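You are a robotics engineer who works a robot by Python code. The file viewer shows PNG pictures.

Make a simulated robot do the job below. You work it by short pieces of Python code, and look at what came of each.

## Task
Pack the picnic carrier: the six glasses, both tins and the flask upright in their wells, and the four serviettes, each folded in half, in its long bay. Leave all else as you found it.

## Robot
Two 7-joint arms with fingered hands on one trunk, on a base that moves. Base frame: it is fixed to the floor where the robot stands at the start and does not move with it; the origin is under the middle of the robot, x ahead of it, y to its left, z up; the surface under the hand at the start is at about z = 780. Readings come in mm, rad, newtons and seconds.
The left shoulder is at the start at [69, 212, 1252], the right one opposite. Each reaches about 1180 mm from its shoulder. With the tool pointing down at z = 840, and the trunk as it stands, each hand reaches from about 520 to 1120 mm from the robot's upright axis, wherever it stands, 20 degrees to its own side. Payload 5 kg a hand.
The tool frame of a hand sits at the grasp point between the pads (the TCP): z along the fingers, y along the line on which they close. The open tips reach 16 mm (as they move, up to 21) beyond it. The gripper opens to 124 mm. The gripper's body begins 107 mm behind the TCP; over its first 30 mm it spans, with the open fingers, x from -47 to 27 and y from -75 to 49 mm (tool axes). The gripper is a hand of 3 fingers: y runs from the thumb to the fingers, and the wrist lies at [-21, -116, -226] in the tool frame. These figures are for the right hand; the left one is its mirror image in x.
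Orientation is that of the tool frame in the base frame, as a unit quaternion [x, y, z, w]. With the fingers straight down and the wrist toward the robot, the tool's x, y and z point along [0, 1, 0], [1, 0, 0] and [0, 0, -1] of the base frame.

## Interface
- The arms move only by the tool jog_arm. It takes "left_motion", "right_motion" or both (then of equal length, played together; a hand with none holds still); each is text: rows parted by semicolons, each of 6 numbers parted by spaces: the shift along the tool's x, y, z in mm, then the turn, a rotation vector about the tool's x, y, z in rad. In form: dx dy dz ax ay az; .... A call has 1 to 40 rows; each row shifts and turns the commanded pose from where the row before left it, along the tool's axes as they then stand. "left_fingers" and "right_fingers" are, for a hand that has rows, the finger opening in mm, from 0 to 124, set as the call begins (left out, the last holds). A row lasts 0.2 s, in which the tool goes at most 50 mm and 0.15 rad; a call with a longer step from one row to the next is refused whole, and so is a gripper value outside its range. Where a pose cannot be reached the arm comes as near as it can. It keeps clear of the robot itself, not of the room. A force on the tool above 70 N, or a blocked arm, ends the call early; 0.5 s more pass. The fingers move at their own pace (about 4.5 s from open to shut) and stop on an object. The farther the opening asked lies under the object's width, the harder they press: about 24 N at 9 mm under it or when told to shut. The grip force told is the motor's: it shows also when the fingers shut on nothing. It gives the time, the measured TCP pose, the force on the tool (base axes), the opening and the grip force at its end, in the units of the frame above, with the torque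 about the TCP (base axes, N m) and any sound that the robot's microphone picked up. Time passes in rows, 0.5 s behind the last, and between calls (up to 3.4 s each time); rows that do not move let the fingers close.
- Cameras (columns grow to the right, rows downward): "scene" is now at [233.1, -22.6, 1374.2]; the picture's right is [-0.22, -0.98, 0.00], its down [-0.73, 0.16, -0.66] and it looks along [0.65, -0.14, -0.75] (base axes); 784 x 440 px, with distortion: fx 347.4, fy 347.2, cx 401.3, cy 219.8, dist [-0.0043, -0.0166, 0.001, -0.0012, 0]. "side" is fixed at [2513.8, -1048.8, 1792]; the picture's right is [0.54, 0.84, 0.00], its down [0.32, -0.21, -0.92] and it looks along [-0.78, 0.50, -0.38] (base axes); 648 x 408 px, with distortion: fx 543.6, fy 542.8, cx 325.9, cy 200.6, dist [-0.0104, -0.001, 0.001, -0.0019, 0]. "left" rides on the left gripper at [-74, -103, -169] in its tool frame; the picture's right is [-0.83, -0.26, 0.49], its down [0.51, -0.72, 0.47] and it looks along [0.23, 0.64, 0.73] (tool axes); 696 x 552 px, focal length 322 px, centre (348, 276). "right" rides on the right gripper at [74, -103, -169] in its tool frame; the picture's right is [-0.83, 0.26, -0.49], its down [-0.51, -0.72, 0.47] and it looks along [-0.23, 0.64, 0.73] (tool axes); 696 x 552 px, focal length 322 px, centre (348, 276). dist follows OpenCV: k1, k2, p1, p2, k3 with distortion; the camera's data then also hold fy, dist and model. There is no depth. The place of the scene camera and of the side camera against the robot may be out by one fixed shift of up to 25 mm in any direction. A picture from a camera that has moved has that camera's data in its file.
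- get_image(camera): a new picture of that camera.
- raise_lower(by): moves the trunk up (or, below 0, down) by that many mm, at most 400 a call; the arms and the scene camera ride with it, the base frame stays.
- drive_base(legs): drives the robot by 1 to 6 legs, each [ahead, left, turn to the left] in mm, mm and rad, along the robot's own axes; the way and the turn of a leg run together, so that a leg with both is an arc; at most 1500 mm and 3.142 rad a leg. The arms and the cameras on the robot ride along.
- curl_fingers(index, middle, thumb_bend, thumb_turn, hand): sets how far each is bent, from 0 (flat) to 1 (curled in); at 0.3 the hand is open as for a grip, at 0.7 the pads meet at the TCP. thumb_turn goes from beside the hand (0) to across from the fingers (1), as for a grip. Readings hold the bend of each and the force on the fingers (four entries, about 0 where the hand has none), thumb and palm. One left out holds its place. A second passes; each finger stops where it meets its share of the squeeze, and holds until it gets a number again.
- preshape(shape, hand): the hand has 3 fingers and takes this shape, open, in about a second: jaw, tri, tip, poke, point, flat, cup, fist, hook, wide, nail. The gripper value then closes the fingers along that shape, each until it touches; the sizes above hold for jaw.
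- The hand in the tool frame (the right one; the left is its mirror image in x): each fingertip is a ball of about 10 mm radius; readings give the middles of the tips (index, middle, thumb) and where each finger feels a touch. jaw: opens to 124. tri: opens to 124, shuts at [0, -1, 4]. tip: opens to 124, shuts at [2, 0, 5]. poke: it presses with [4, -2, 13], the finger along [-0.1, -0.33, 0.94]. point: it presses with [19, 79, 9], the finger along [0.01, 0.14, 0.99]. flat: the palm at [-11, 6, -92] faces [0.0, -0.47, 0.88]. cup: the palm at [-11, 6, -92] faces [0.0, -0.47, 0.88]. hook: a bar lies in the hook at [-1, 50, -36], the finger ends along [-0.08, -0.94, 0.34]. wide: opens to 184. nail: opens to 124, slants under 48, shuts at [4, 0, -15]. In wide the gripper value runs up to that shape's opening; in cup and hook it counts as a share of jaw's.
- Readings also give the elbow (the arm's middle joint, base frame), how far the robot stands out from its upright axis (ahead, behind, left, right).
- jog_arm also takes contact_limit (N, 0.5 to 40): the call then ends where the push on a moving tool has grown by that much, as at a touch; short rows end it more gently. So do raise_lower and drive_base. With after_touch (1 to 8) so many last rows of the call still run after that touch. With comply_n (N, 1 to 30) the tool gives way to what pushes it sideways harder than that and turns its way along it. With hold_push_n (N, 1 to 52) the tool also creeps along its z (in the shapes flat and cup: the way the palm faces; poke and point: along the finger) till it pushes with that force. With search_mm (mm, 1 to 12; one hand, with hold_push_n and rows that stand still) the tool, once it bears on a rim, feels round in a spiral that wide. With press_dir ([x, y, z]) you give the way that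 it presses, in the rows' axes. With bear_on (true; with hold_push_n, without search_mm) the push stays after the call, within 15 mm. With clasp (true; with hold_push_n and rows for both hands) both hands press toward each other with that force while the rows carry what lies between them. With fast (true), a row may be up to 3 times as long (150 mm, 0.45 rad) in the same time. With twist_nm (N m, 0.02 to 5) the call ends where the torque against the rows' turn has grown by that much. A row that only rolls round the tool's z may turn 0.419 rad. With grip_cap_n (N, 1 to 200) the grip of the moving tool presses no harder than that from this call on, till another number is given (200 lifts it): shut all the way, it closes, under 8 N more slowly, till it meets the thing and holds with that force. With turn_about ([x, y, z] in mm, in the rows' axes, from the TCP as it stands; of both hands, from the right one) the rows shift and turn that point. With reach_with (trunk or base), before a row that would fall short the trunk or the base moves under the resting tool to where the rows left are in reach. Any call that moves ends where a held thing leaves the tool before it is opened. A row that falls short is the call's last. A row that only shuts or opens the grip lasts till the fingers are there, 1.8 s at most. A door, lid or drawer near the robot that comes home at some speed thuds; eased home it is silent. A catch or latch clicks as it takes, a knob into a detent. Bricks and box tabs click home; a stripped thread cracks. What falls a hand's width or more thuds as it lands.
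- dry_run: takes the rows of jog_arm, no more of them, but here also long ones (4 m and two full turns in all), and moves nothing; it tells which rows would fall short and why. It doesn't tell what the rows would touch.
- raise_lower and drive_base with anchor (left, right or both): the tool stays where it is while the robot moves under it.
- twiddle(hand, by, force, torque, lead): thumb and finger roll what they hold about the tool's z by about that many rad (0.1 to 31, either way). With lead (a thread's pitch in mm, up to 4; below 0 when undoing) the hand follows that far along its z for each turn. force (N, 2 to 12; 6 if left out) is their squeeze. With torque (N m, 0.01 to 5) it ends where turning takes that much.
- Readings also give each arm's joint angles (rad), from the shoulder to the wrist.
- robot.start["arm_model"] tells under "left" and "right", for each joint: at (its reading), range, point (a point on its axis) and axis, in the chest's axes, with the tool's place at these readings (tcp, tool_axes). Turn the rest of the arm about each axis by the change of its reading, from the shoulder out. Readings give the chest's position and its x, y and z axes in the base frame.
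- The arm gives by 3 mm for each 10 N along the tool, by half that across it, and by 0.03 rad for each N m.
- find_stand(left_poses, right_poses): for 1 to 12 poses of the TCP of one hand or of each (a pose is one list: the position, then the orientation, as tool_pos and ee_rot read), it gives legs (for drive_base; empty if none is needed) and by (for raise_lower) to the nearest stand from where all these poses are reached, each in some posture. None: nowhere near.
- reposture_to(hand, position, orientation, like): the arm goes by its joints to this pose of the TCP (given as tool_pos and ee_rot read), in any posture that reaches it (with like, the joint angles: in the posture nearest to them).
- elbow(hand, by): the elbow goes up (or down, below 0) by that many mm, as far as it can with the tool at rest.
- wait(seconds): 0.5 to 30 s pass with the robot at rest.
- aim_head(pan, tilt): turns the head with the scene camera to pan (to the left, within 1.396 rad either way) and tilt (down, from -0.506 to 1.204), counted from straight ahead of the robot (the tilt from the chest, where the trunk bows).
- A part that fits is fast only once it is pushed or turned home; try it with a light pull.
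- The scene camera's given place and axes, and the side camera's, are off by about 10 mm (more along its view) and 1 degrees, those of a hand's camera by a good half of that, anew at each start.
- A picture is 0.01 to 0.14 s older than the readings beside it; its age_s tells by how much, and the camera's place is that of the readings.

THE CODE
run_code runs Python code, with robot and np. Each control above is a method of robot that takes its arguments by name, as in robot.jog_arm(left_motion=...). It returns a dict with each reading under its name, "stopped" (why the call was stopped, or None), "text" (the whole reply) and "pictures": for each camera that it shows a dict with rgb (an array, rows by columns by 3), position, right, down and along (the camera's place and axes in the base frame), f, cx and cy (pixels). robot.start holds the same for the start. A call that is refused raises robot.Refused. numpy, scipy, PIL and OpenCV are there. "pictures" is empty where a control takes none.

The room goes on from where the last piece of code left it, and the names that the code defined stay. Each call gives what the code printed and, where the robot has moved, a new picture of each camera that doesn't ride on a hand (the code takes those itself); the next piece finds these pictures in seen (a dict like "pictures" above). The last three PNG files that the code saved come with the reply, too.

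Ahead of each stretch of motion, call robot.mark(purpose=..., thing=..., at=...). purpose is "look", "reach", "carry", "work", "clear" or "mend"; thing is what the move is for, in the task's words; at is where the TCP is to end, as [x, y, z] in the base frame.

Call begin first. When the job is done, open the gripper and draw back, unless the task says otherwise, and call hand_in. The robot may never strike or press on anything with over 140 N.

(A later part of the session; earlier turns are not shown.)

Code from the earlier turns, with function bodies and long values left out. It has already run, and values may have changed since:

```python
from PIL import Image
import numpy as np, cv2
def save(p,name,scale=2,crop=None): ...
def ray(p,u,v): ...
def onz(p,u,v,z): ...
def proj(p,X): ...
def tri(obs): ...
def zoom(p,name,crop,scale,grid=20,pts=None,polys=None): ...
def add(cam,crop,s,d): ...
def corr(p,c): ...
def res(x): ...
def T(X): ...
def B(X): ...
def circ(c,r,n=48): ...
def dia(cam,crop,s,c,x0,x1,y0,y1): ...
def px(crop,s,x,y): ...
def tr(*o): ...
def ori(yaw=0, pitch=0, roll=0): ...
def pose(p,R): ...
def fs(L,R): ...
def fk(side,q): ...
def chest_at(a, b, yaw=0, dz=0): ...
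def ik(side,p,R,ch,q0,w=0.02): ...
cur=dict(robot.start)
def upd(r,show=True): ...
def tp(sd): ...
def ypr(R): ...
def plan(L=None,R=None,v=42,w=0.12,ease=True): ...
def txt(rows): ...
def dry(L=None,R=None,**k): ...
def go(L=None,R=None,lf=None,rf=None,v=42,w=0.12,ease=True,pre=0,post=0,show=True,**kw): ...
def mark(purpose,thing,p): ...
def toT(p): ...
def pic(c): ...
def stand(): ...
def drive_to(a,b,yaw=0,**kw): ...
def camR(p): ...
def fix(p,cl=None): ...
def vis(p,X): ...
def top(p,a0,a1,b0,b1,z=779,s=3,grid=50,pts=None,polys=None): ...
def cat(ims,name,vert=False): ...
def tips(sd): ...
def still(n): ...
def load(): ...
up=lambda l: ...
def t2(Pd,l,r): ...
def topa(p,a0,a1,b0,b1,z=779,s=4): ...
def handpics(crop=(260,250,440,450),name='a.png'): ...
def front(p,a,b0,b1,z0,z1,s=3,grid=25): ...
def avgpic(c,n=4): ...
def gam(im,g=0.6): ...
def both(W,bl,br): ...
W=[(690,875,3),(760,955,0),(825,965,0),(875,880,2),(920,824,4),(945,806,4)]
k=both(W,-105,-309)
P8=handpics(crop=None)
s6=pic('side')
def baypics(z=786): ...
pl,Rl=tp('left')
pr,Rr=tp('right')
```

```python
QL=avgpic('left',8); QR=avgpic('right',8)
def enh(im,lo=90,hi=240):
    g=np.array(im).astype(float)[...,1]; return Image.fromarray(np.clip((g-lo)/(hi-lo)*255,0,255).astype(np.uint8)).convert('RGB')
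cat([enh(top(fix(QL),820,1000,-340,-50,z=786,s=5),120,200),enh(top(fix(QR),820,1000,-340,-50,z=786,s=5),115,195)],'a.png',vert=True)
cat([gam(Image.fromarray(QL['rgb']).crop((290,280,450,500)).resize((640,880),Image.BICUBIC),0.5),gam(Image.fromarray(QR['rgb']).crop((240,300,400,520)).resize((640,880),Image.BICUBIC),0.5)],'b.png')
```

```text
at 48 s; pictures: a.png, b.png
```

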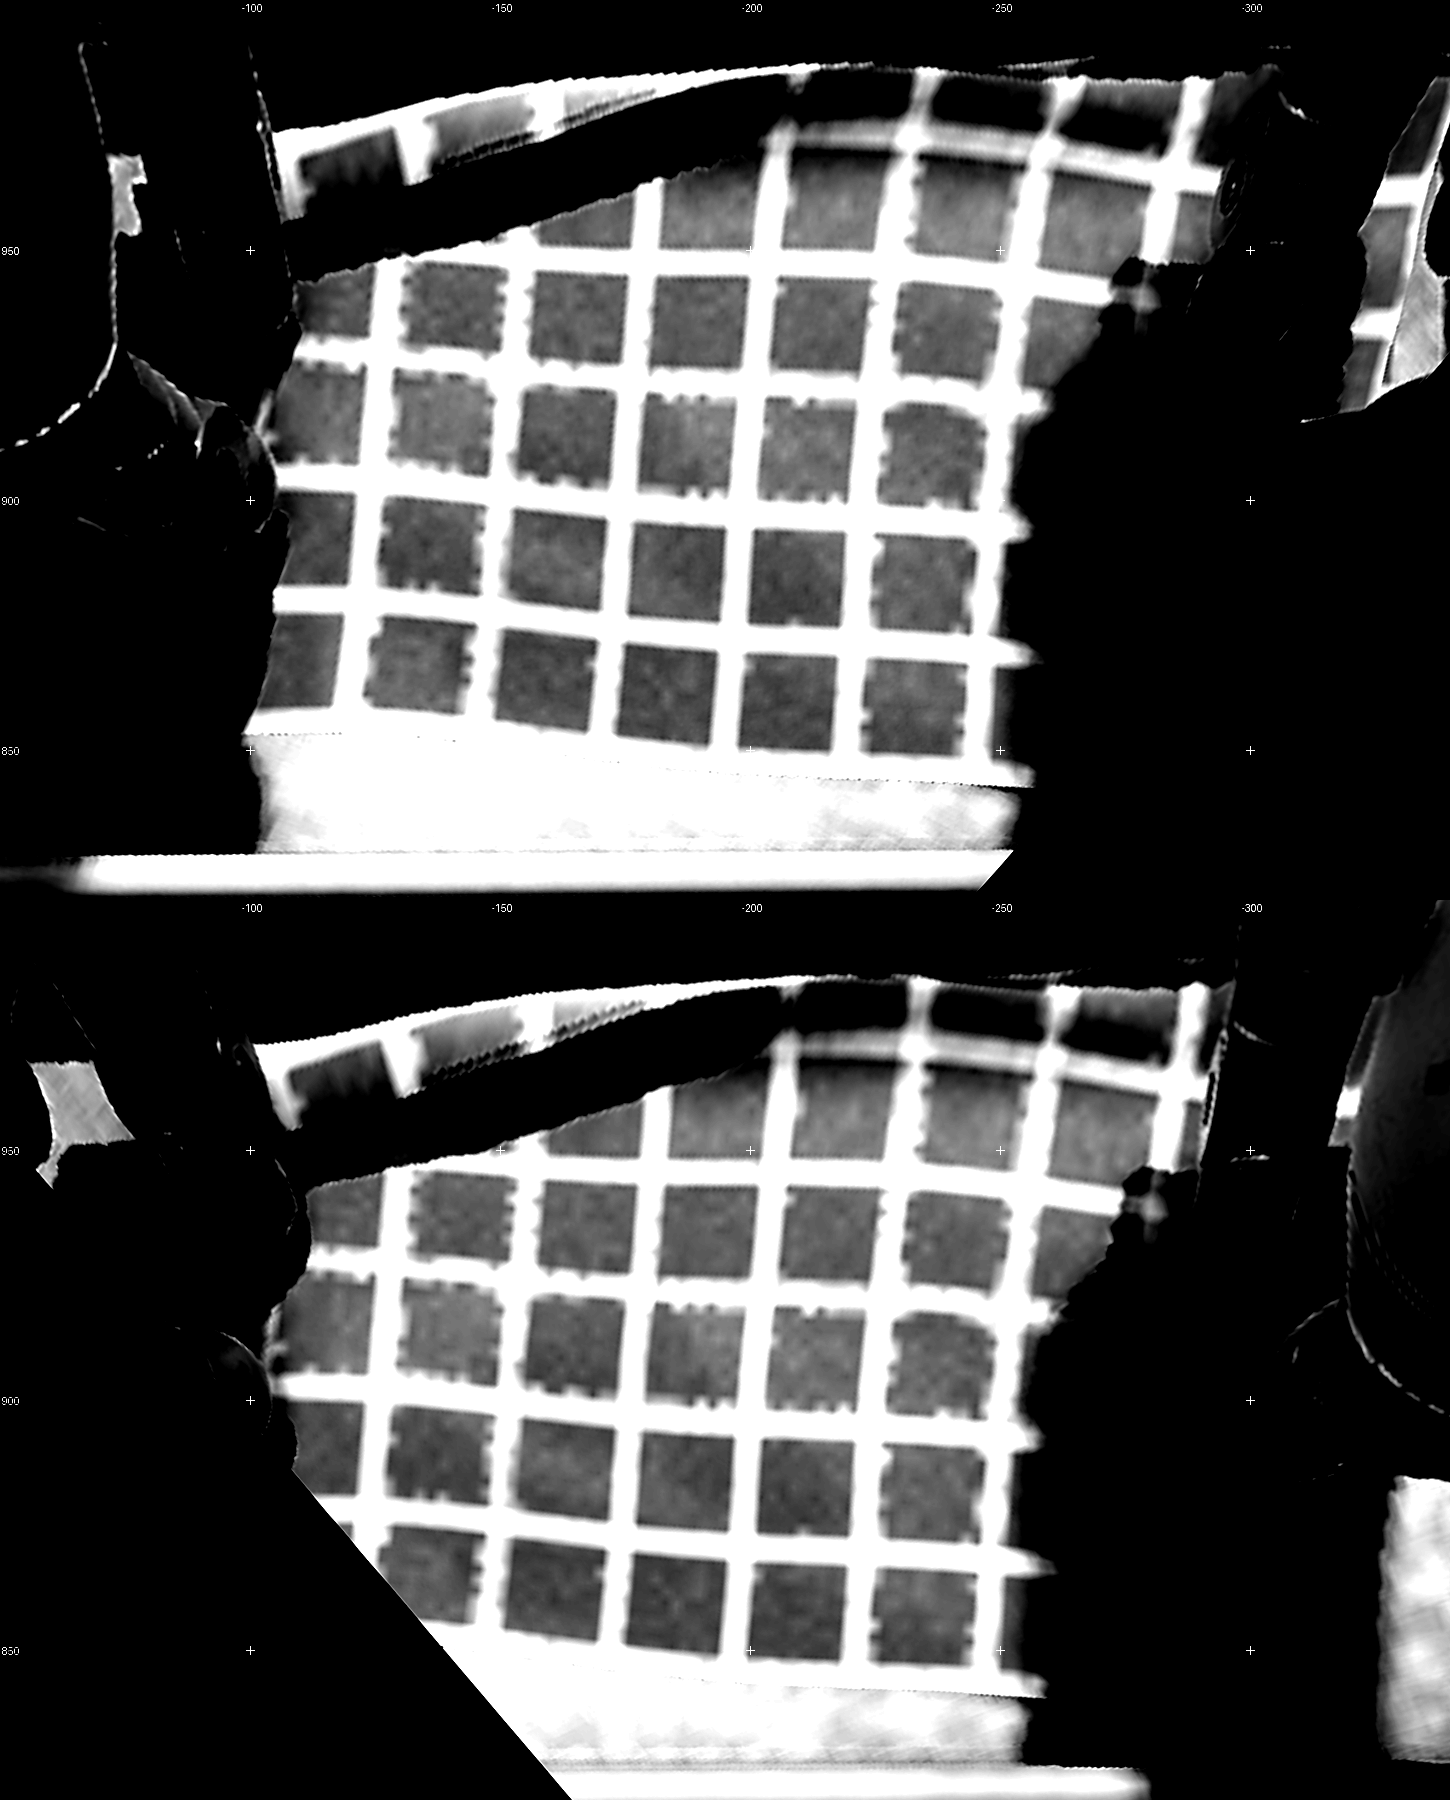

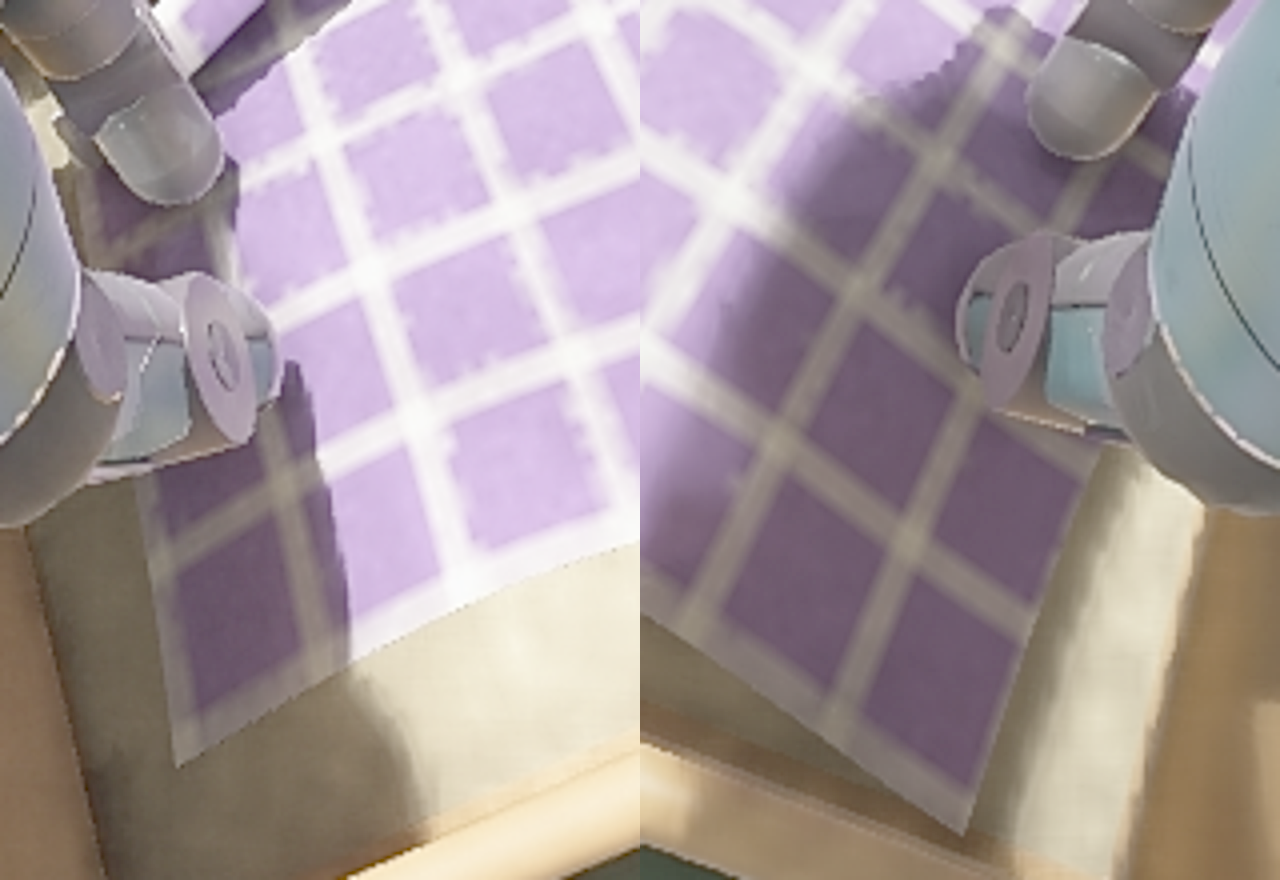

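```python
mark('mend','purple serviette',[875,-283,850])
go(L=[([913,-103,822],ori(0,-5)),([885,-112,850],ori(-15,0))],R=[([909,-293,822],ori(0,-5)),([875,-283,850],ori(15,0))],v=[10,20],lf=34,rf=34)
P9=baypics()
```

```text
t 50.0 stopped: None
  left [ 886.4 -111.6  847.8] ypr [-15.1  -0.2   0.5] F [-0.3 -0.1 -0.1] gap 33.5 grip 0.1 ff [0.0, 0.0, 0.0, 0.0, 0.1, 0.1] elb [442. 194. 949.]
  right [ 875.  -283.4  847.6] ypr [14.9 -0.1 -0.2] F [ 0.   0.  -0.1] gap 32.0 grip 0.0 ff [0.1, 0.1, 0.0, 0.1, 0.0, 0.1] elb [ 389. -529.  958.]
  >> ["left joints allow a turn about the tool's z of: [1.92, -1.571]", "right joints allow a turn about the tool's z of: [1.396, -2.269]"]
at 50 s; pictures: scene, side, a.png, b.png, c.png
```

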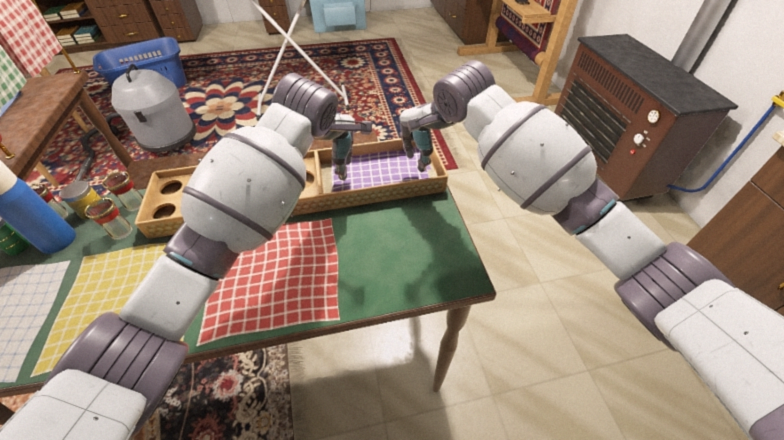

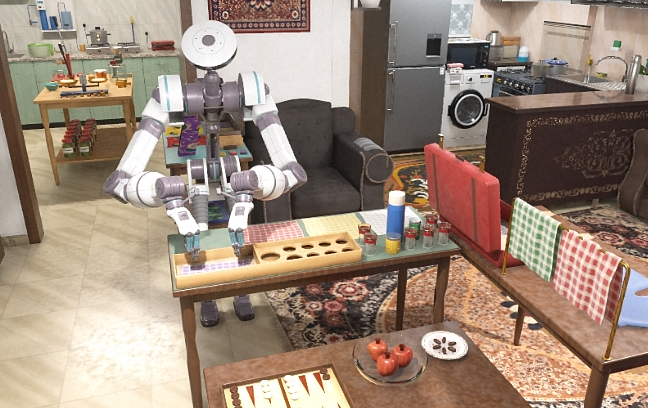

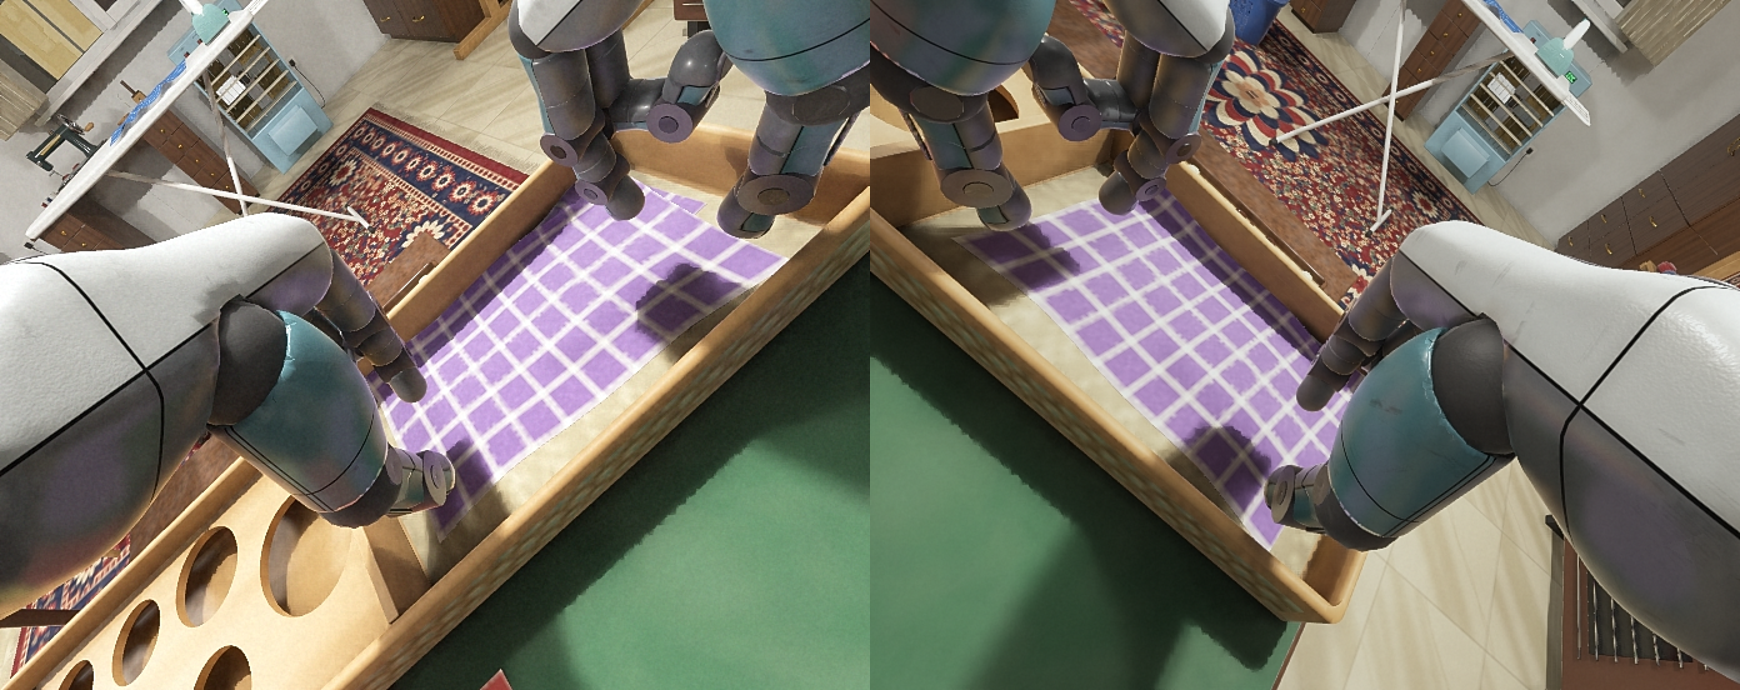

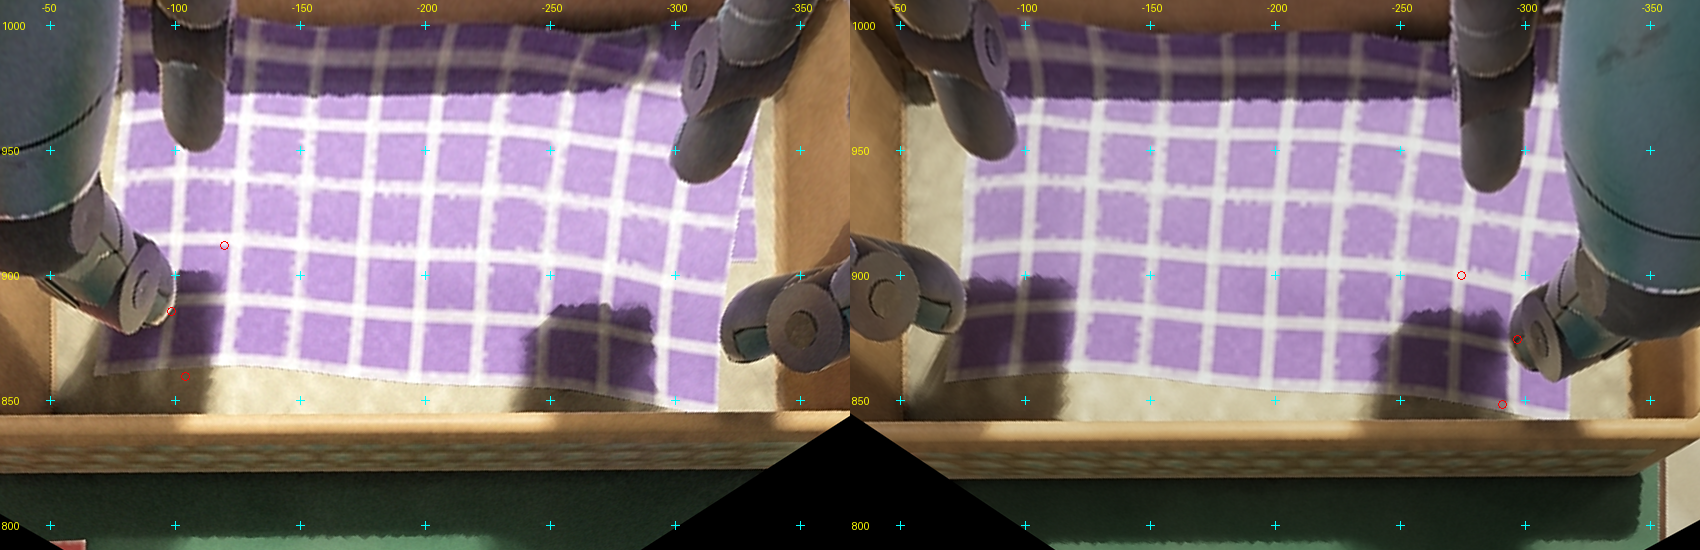

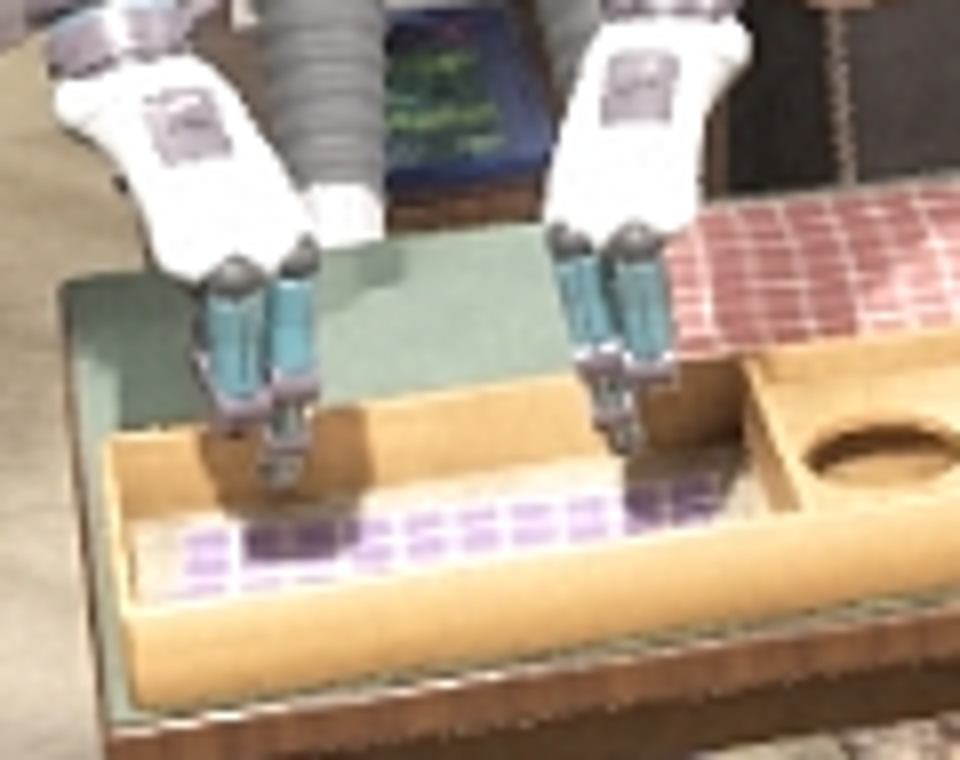

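```python
def intool(sd,X):
    p,R=tp(sd); return ((X-p)@R).round(1)
X,e=t2(P9,(777/1.25-.5,190/1.25-.5),((1284-870)/1.25,488/1.25)); print('R thumb disc',intool('right',X),e)
X,e=t2(P9,(437/1.25,473/1.25),((978-870)/1.25,188/1.25)); print('L thumb disc',intool('left',X),e)
X,e=t2(P9,(590/1.25,193/1.25),((1320-870)/1.25,357/1.25)); print('R idx disc',intool('right',X),e)
print(cur['right_fingertips'])
dry(L=[([872,-119,848],ori(-70,0)),([868,-120,812],ori(-90,0))],R=[([888,-295,835],ori(5,0)),([892,-298,812],ori(0,0))])
zoom(P9['left'],'a.png',(400,0,696,240),4,grid=0)
```

```text
R thumb disc [ 12.3 -38.  -24.7] [array([1.4, 0.9]), array([ 1. , -1.3])]
L thumb disc [-14.  -39.7 -24.1] [array([1.3, 1.5]), array([ 1.7, -1.3])]
R idx disc [ 8.2 44.7 -7.8] [array([-0.,  0.]), array([ 0., -0.])]
[[2.0, 26.4, 5.5], [-13.3, -4.3, -57.2], [-0.3, -27.7, 4.0]]
12 rows: every row is in reach
left fingertips at the last pose, as now bent (base frame): [[797.0, -371.0, 808.0], [819.0, -344.0, 869.0], [812.0, -318.0, 809.0]]
right fingertips at the last pose, as now bent (base frame): [[809.0, -528.0, 805.0], [775.0, -534.0, 868.0], [755.0, -515.0, 808.0]]
at 50 s; pictures: scene, side, a.png
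```

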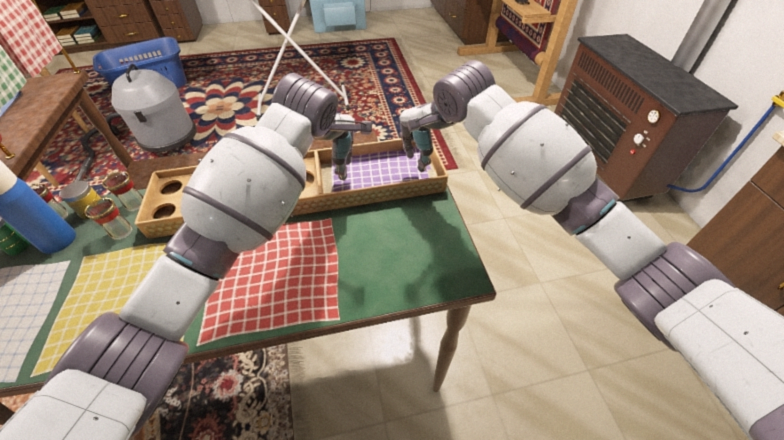

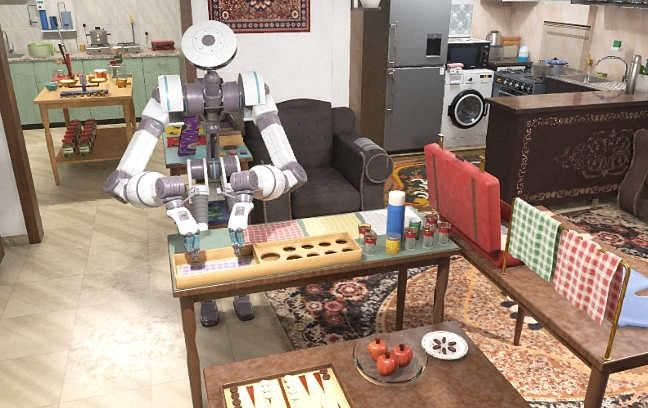

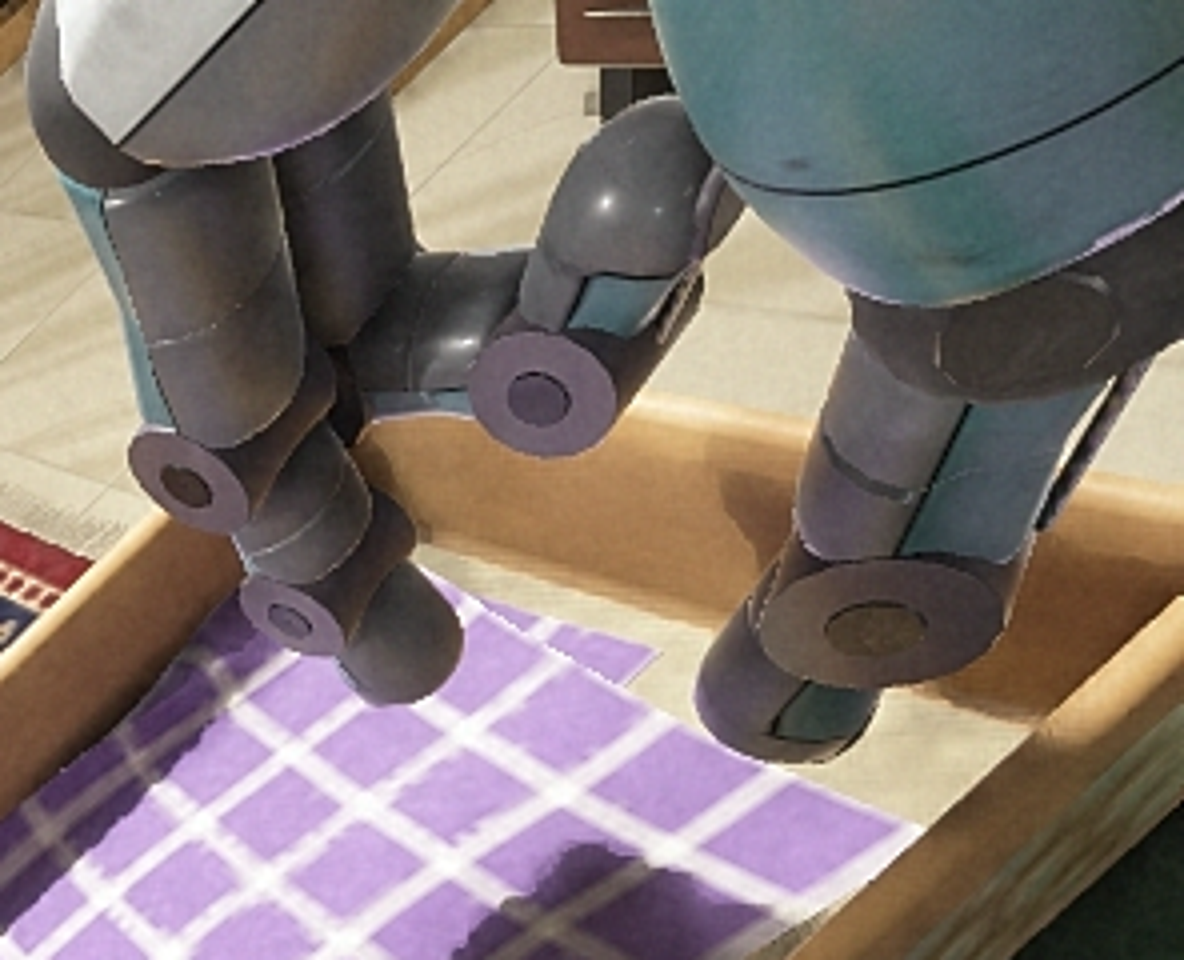

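```python
mark('mend','purple serviette',[887,-298,801])
go(L=[([874,-117,846],ori(-70,0)),([869,-116,822],ori(-90,0)),([869,-116,806],ori(-90,0))],R=[([885,-295,835],ori(5,0)),([887,-298,815],ori(0,0.2)),([887,-298,804],ori(0,0.2))],v=[20,14,8],w=0.14,show=False)
upd(robot.jog_arm(left_motion=still(5),right_motion=still(5),hold_push_n=3.5)); load()
P9=baypics()
```

```text
t 54.6 stopped: None
  left [ 868.4 -116.8  801.9] ypr [-89.8   0.3  -0.3] F [ 0.2 -0.4  2. ] gap 33.5 grip 0.1 ff [1.5, 0.0, 0.0, 0.0, 0.0, 0.0] elb [ 485.  176. 1006.]
  right [ 887.3 -298.3  800.1] ypr [0.1 0.  0.4] F [-0.4 -0.1  3.1] gap 34.7 grip 0.0 ff [0.0, 0.0, 0.1, 0.1, 0.1, 0.0] elb [ 380. -508.  937.]
  >> ['left_mean force: [-0.14, -0.08, 0.71]', 'left_touch: [[-5.3, 28.5, 16.3], -, -]', 'right_mean force: [-0.29, 0.04, 1.45]', "left joints allow a turn about the tool's z of: [0.698, -2.269]", "right joints allow a turn about the tool's z of: [2.443, -2.094]"]
left [ 0.2 -0.4  2. ] [  39. -103.   70.] a-offset 50.2 b-offset 22.0 [[-0.6, 25.4, 5.3], [13.0, -4.5, -56.2], [0.2, -27.9, 3.4]]
right [-0.4 -0.1  3.1] [-11.  39. -20.] a-offset -10.6 b-offset -2.9 [[1.0, 26.9, 4.7], [-13.3, -4.3, -57.2], [-0.1, -27.2, 3.7]]
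at 55 s; pictures: scene, side, a.png, b.png, c.png
```

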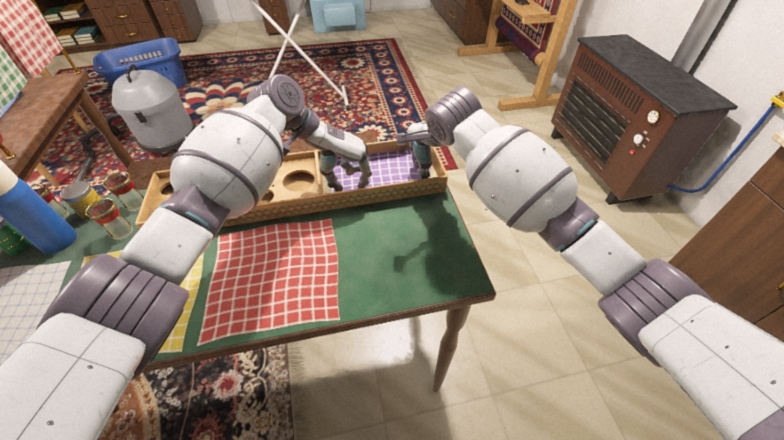

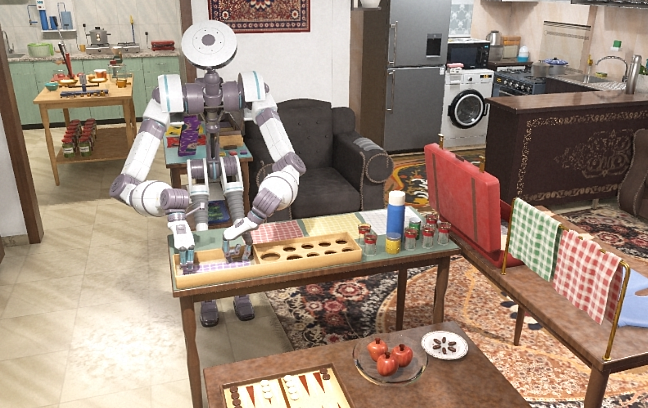

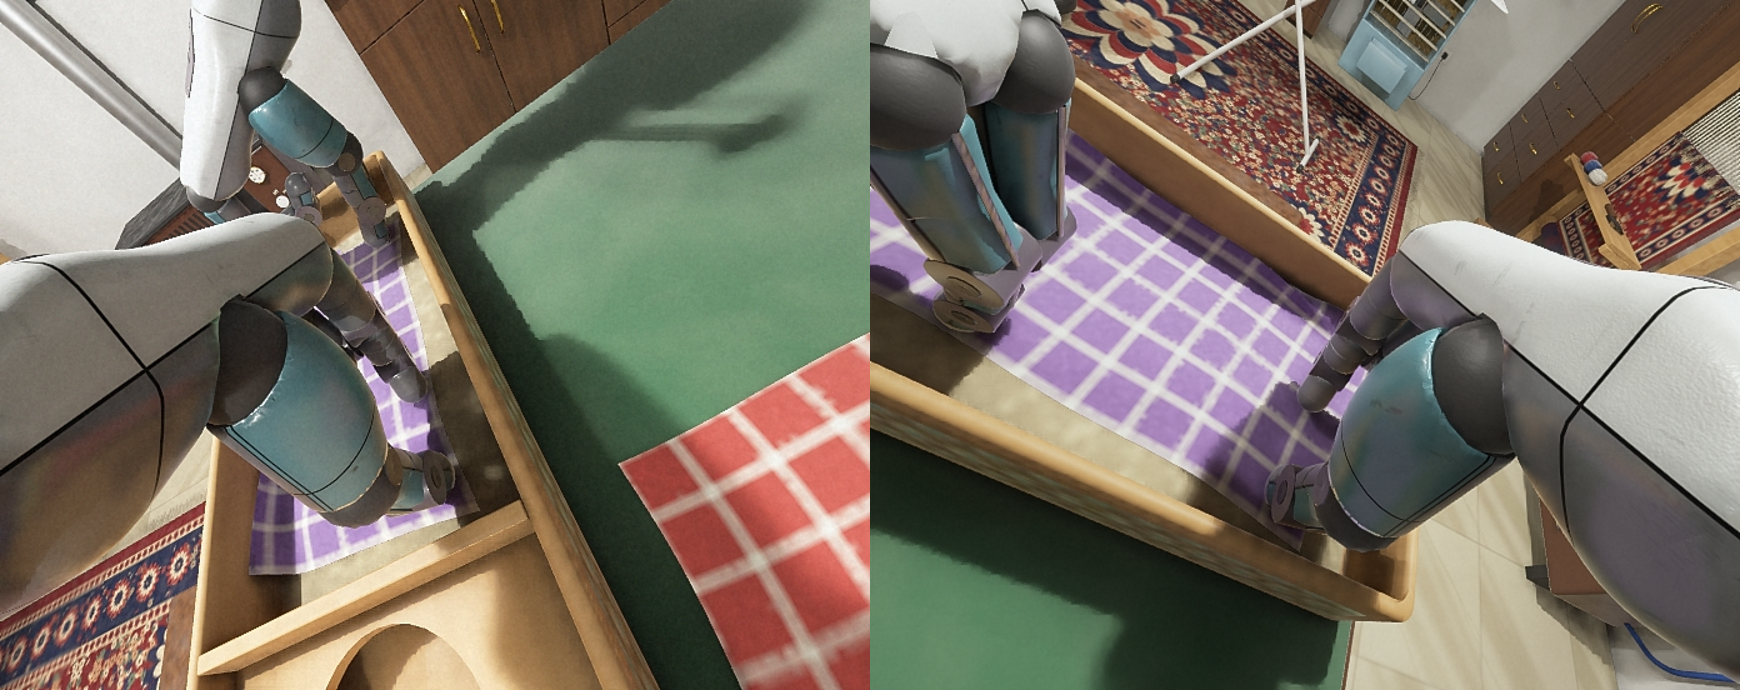

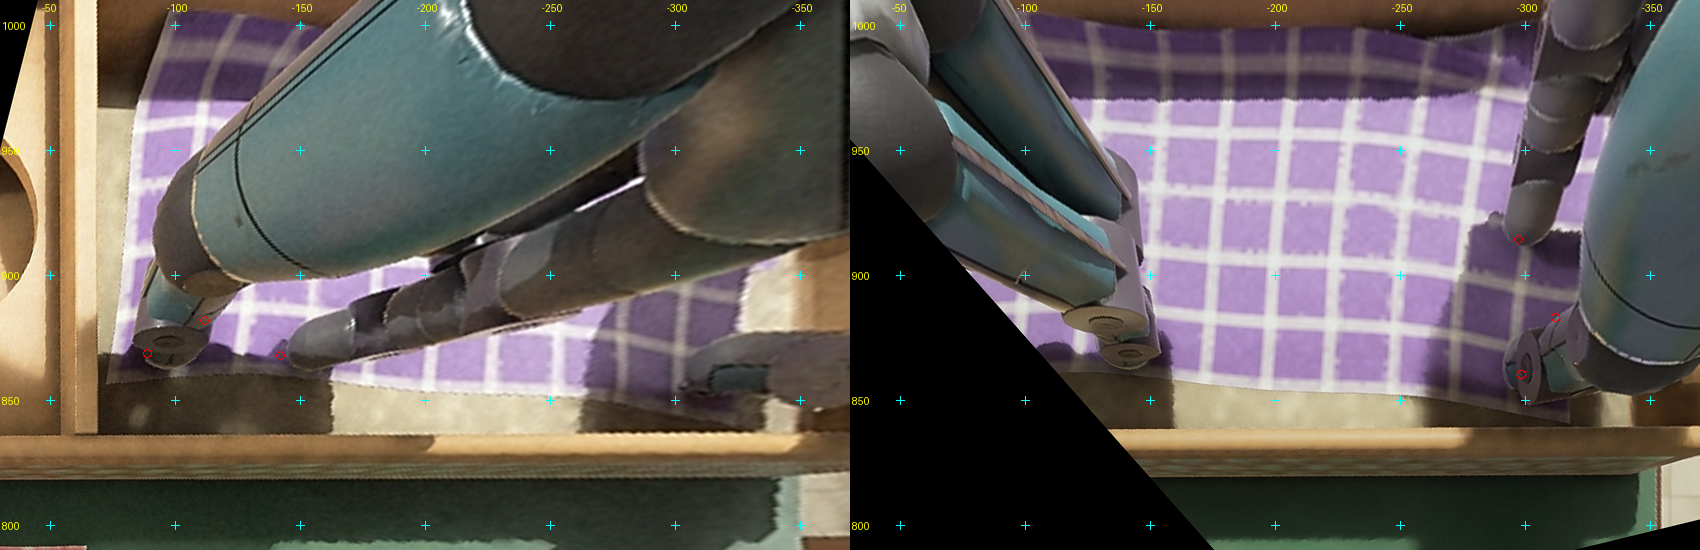

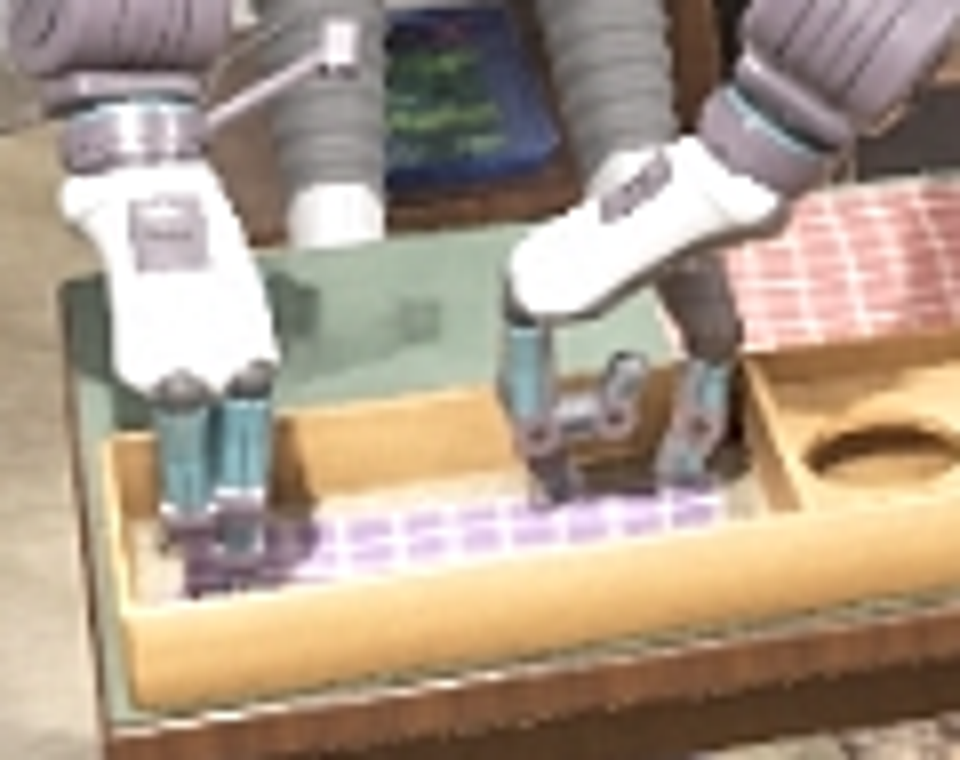

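```python
upd(robot.jog_arm(left_motion='0 0 0.3 -0.008 0 0; '+still(1),right_motion=still(2),hold_push_n=3.5)); load()
m='; '.join(['0 2.6 0 0 0 0']*6)+'; '+still(3)
upd(robot.jog_arm(left_motion=m,right_motion=m,left_fingers=0,right_fingers=0,hold_push_n=3)); load()
P9=handpics()
```

```text
t 55.5 stopped: None
  left [ 868.2 -116.6  801.4] ypr [-89.7   0.6  -0.4] F [0.2 0.3 3.5] gap 37.8 grip 7.1 ff [0.0, 0.1, 0.0, 0.0, 1.6, 0.0] elb [ 484.  177. 1005.]
  right [ 887.5 -298.5  799.4] ypr [0.1 0.2 0.4] F [0.8 0.2 2.2] gap 34.3 grip 10.2 ff [0.1, 0.1, 0.0, 0.0, 0.0, 0.1] elb [ 379. -508.  937.]
  >> ['left_touch: [-, -, [-5.4, -32.1, 16.0]]', "left joints allow a turn about the tool's z of: [0.698, -2.269]", "right joints allow a turn about the tool's z of: [2.443, -2.094]"]
left [0.2 0.3 3.5] [137. -46.  20.] a-offset 12.0 b-offset 37.9 [[-1.0, 25.9, 3.6], [13.0, -4.5, -56.2], [-0.5, -27.1, 2.9]]
right [0.8 0.2 2.2] [ -43. -146.  -40.] a-offset 61.3 b-offset -21.0 [[1.9, 24.4, 5.0], [-13.1, -4.2, -57.9], [0.7, -23.7, 3.2]]
t 57.9 stopped: None
  left [ 868.8 -133.3  801.9] ypr [-89.7   0.8  -0.5] F [-0.6 -0.3  1.6] gap 0.0 grip 24.1 ff [0.1, 0.0, 0.0, 0.1, 0.1, 0.1] elb [ 487.  165. 1007.]
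  right [ 902.7 -298.6  796.2] ypr [ 0.1 -0.1  0.4] F [-0.3  0.4  0.3] gap 6.6 grip 23.7 ff [0.1, 0.1, 0.1, 0.0, 0.0, 0.0] elb [ 390. -499.  941.]
  >> ['left_mean force: [-0.25, 1.35, 3.05]', 'right_mean force: [-0.83, 0.17, 3.4]', "left joints allow a turn about the tool's z of: [0.524, -2.094]", "right joints allow a turn about the tool's z of: [2.269, -1.92]"]
left [-0.6 -0.3  1.6] [ 50. -69.  40.] a-offset 49.4 b-offset 33.9 [[-3.5, 5.4, 5.0], [12.3, -3.8, -62.6], [1.1, -6.9, 3.8]]
right [-0.3  0.4  0.3] [  4. -92. -30.] a-offset 193.9 b-offset -4.1 [[11.0, -2.9, -1.1], [-13.0, -2.8, -71.3], [-3.5, 3.7, -3.0]]
at 58 s; pictures: scene, side, a.png, b.png
```

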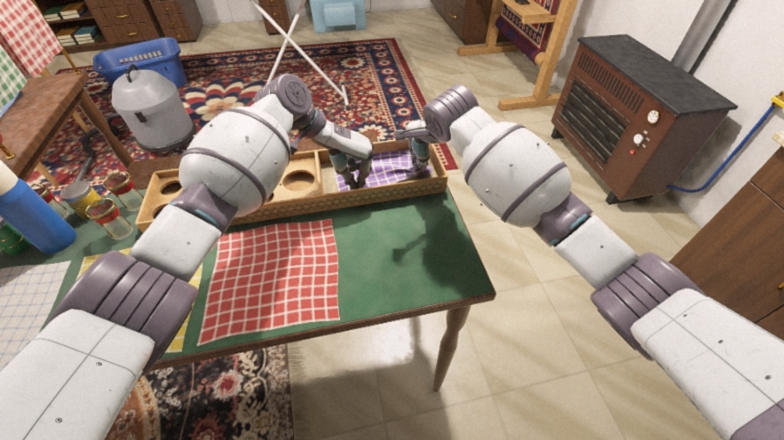

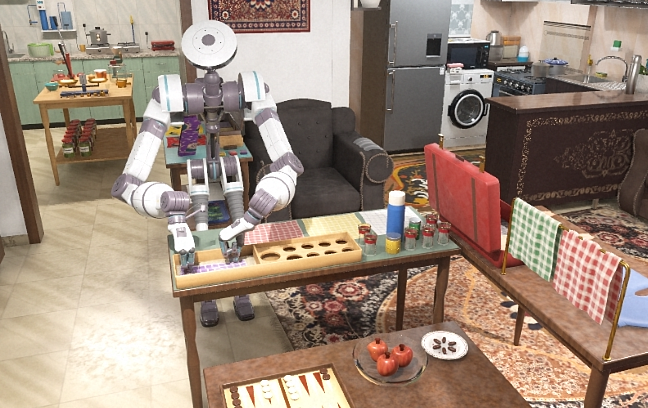

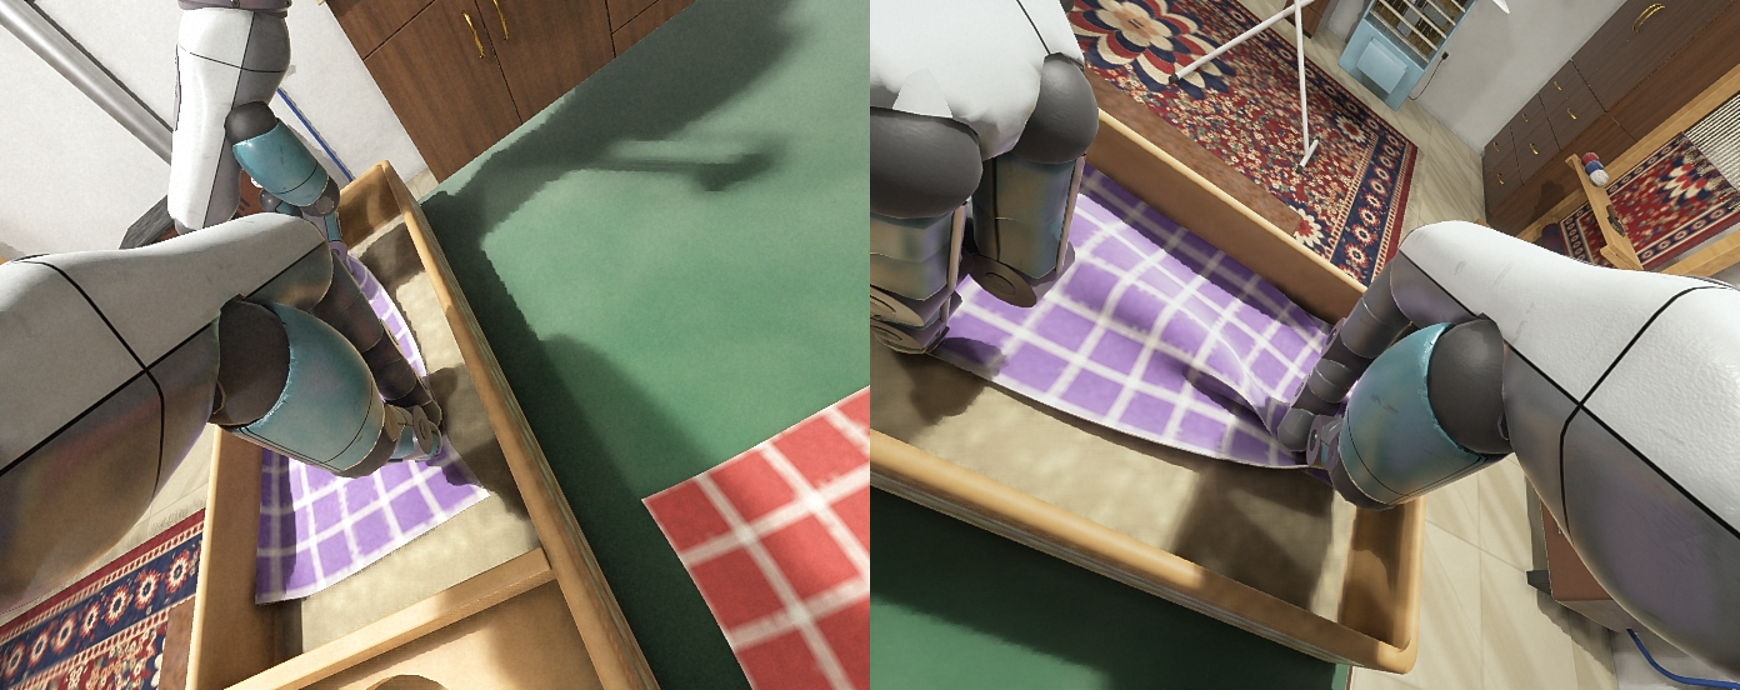

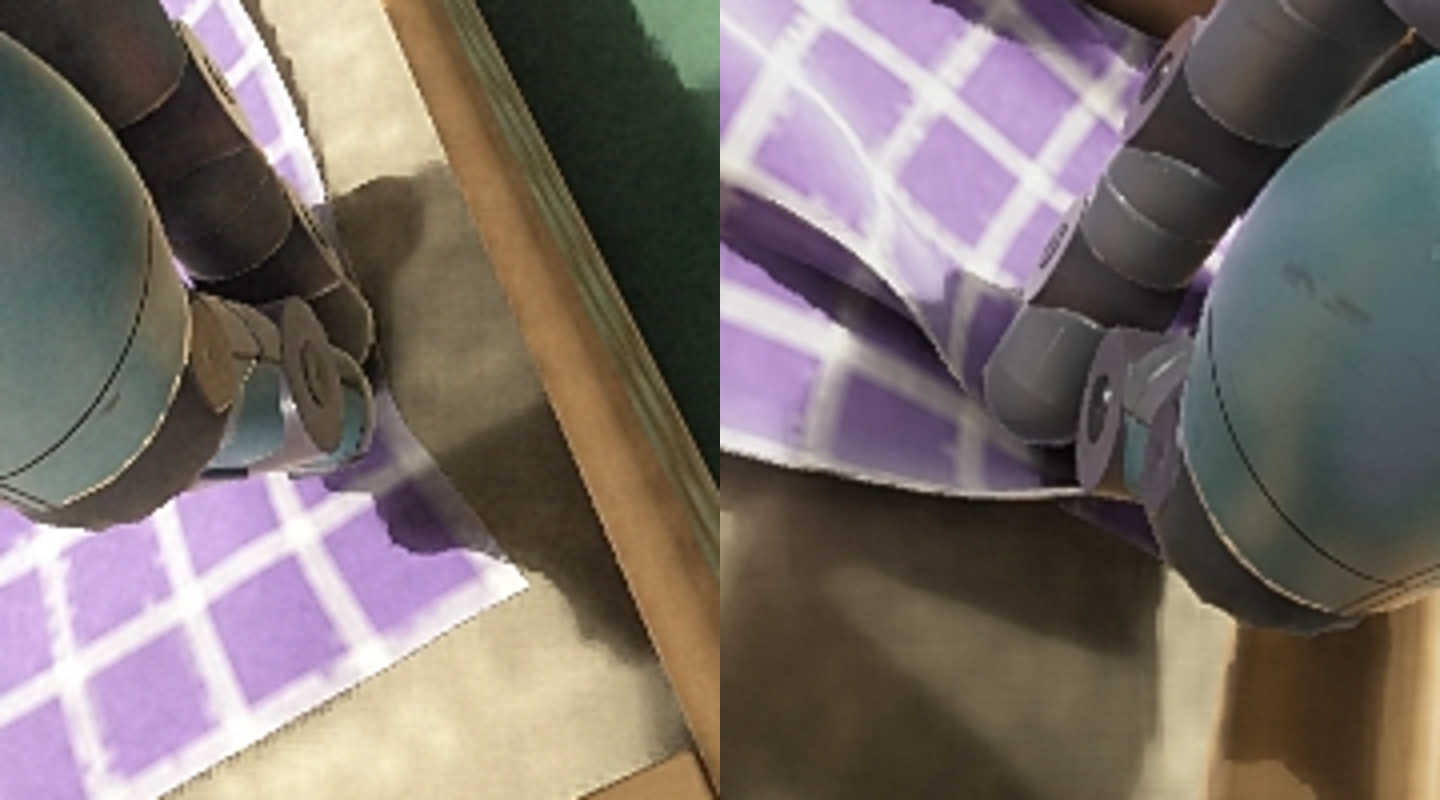

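```python
go(L=[([870,-131,812],ori(-90,0.5)),([880,-125,850],ori(-88,0))],R=[([903,-298,805],ori()),([900,-298,835],ori())],v=[5,12]); load()
P9=handpics()
s6=pic('side'); zoom(s6,'c.png',(160,200,280,295),8,grid=0)
```

```text
t 59.7 stopped: stopped in row 5 (right hand): the held thing left the tool; the commanded pose is now the measured one
  left [ 871.7 -128.1  822.4] ypr [-89.8   0.4   0.3] F [-0.2 -0.1  0.3] gap 0.0 grip 12.9 ff [0.1, 0.1, 0.0, 0.1, 0.0, 0.0] elb [ 489.  172. 1013.]
  right [ 903.2 -297.5  813.2] ypr [ 0.1  0.  -0.2] F [-0.6  0.2 -0.5] gap 0.0 grip 0.1 ff [0.1, 0.0, 0.0, 0.0, 0.0, 0.0] elb [ 394. -500.  946.]
  >> ["left joints allow a turn about the tool's z of: [0.698, -2.094]", "right joints allow a turn about the tool's z of: [2.269, -1.92]", 'stopped in row 5 (right hand): the held thing left the tool; the commanded pose is now the measured one']
left [-0.2 -0.1  0.3] [ 50. -69.  40.] a-offset 144.3 b-offset 101.6 [[-2.5, 7.3, 6.1], [12.1, -4.0, -64.3], [1.4, -8.7, 4.6]]
right [-0.6  0.2 -0.5] [  -4. -136.  -40.] a-offset 288.7 b-offset -13.5 [[5.2, 1.4, 2.1], [-12.7, -5.2, -60.5], [-8.6, 0.8, -1.0]]
at 61 s; pictures: scene, side, a.png, b.png, c.png
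```

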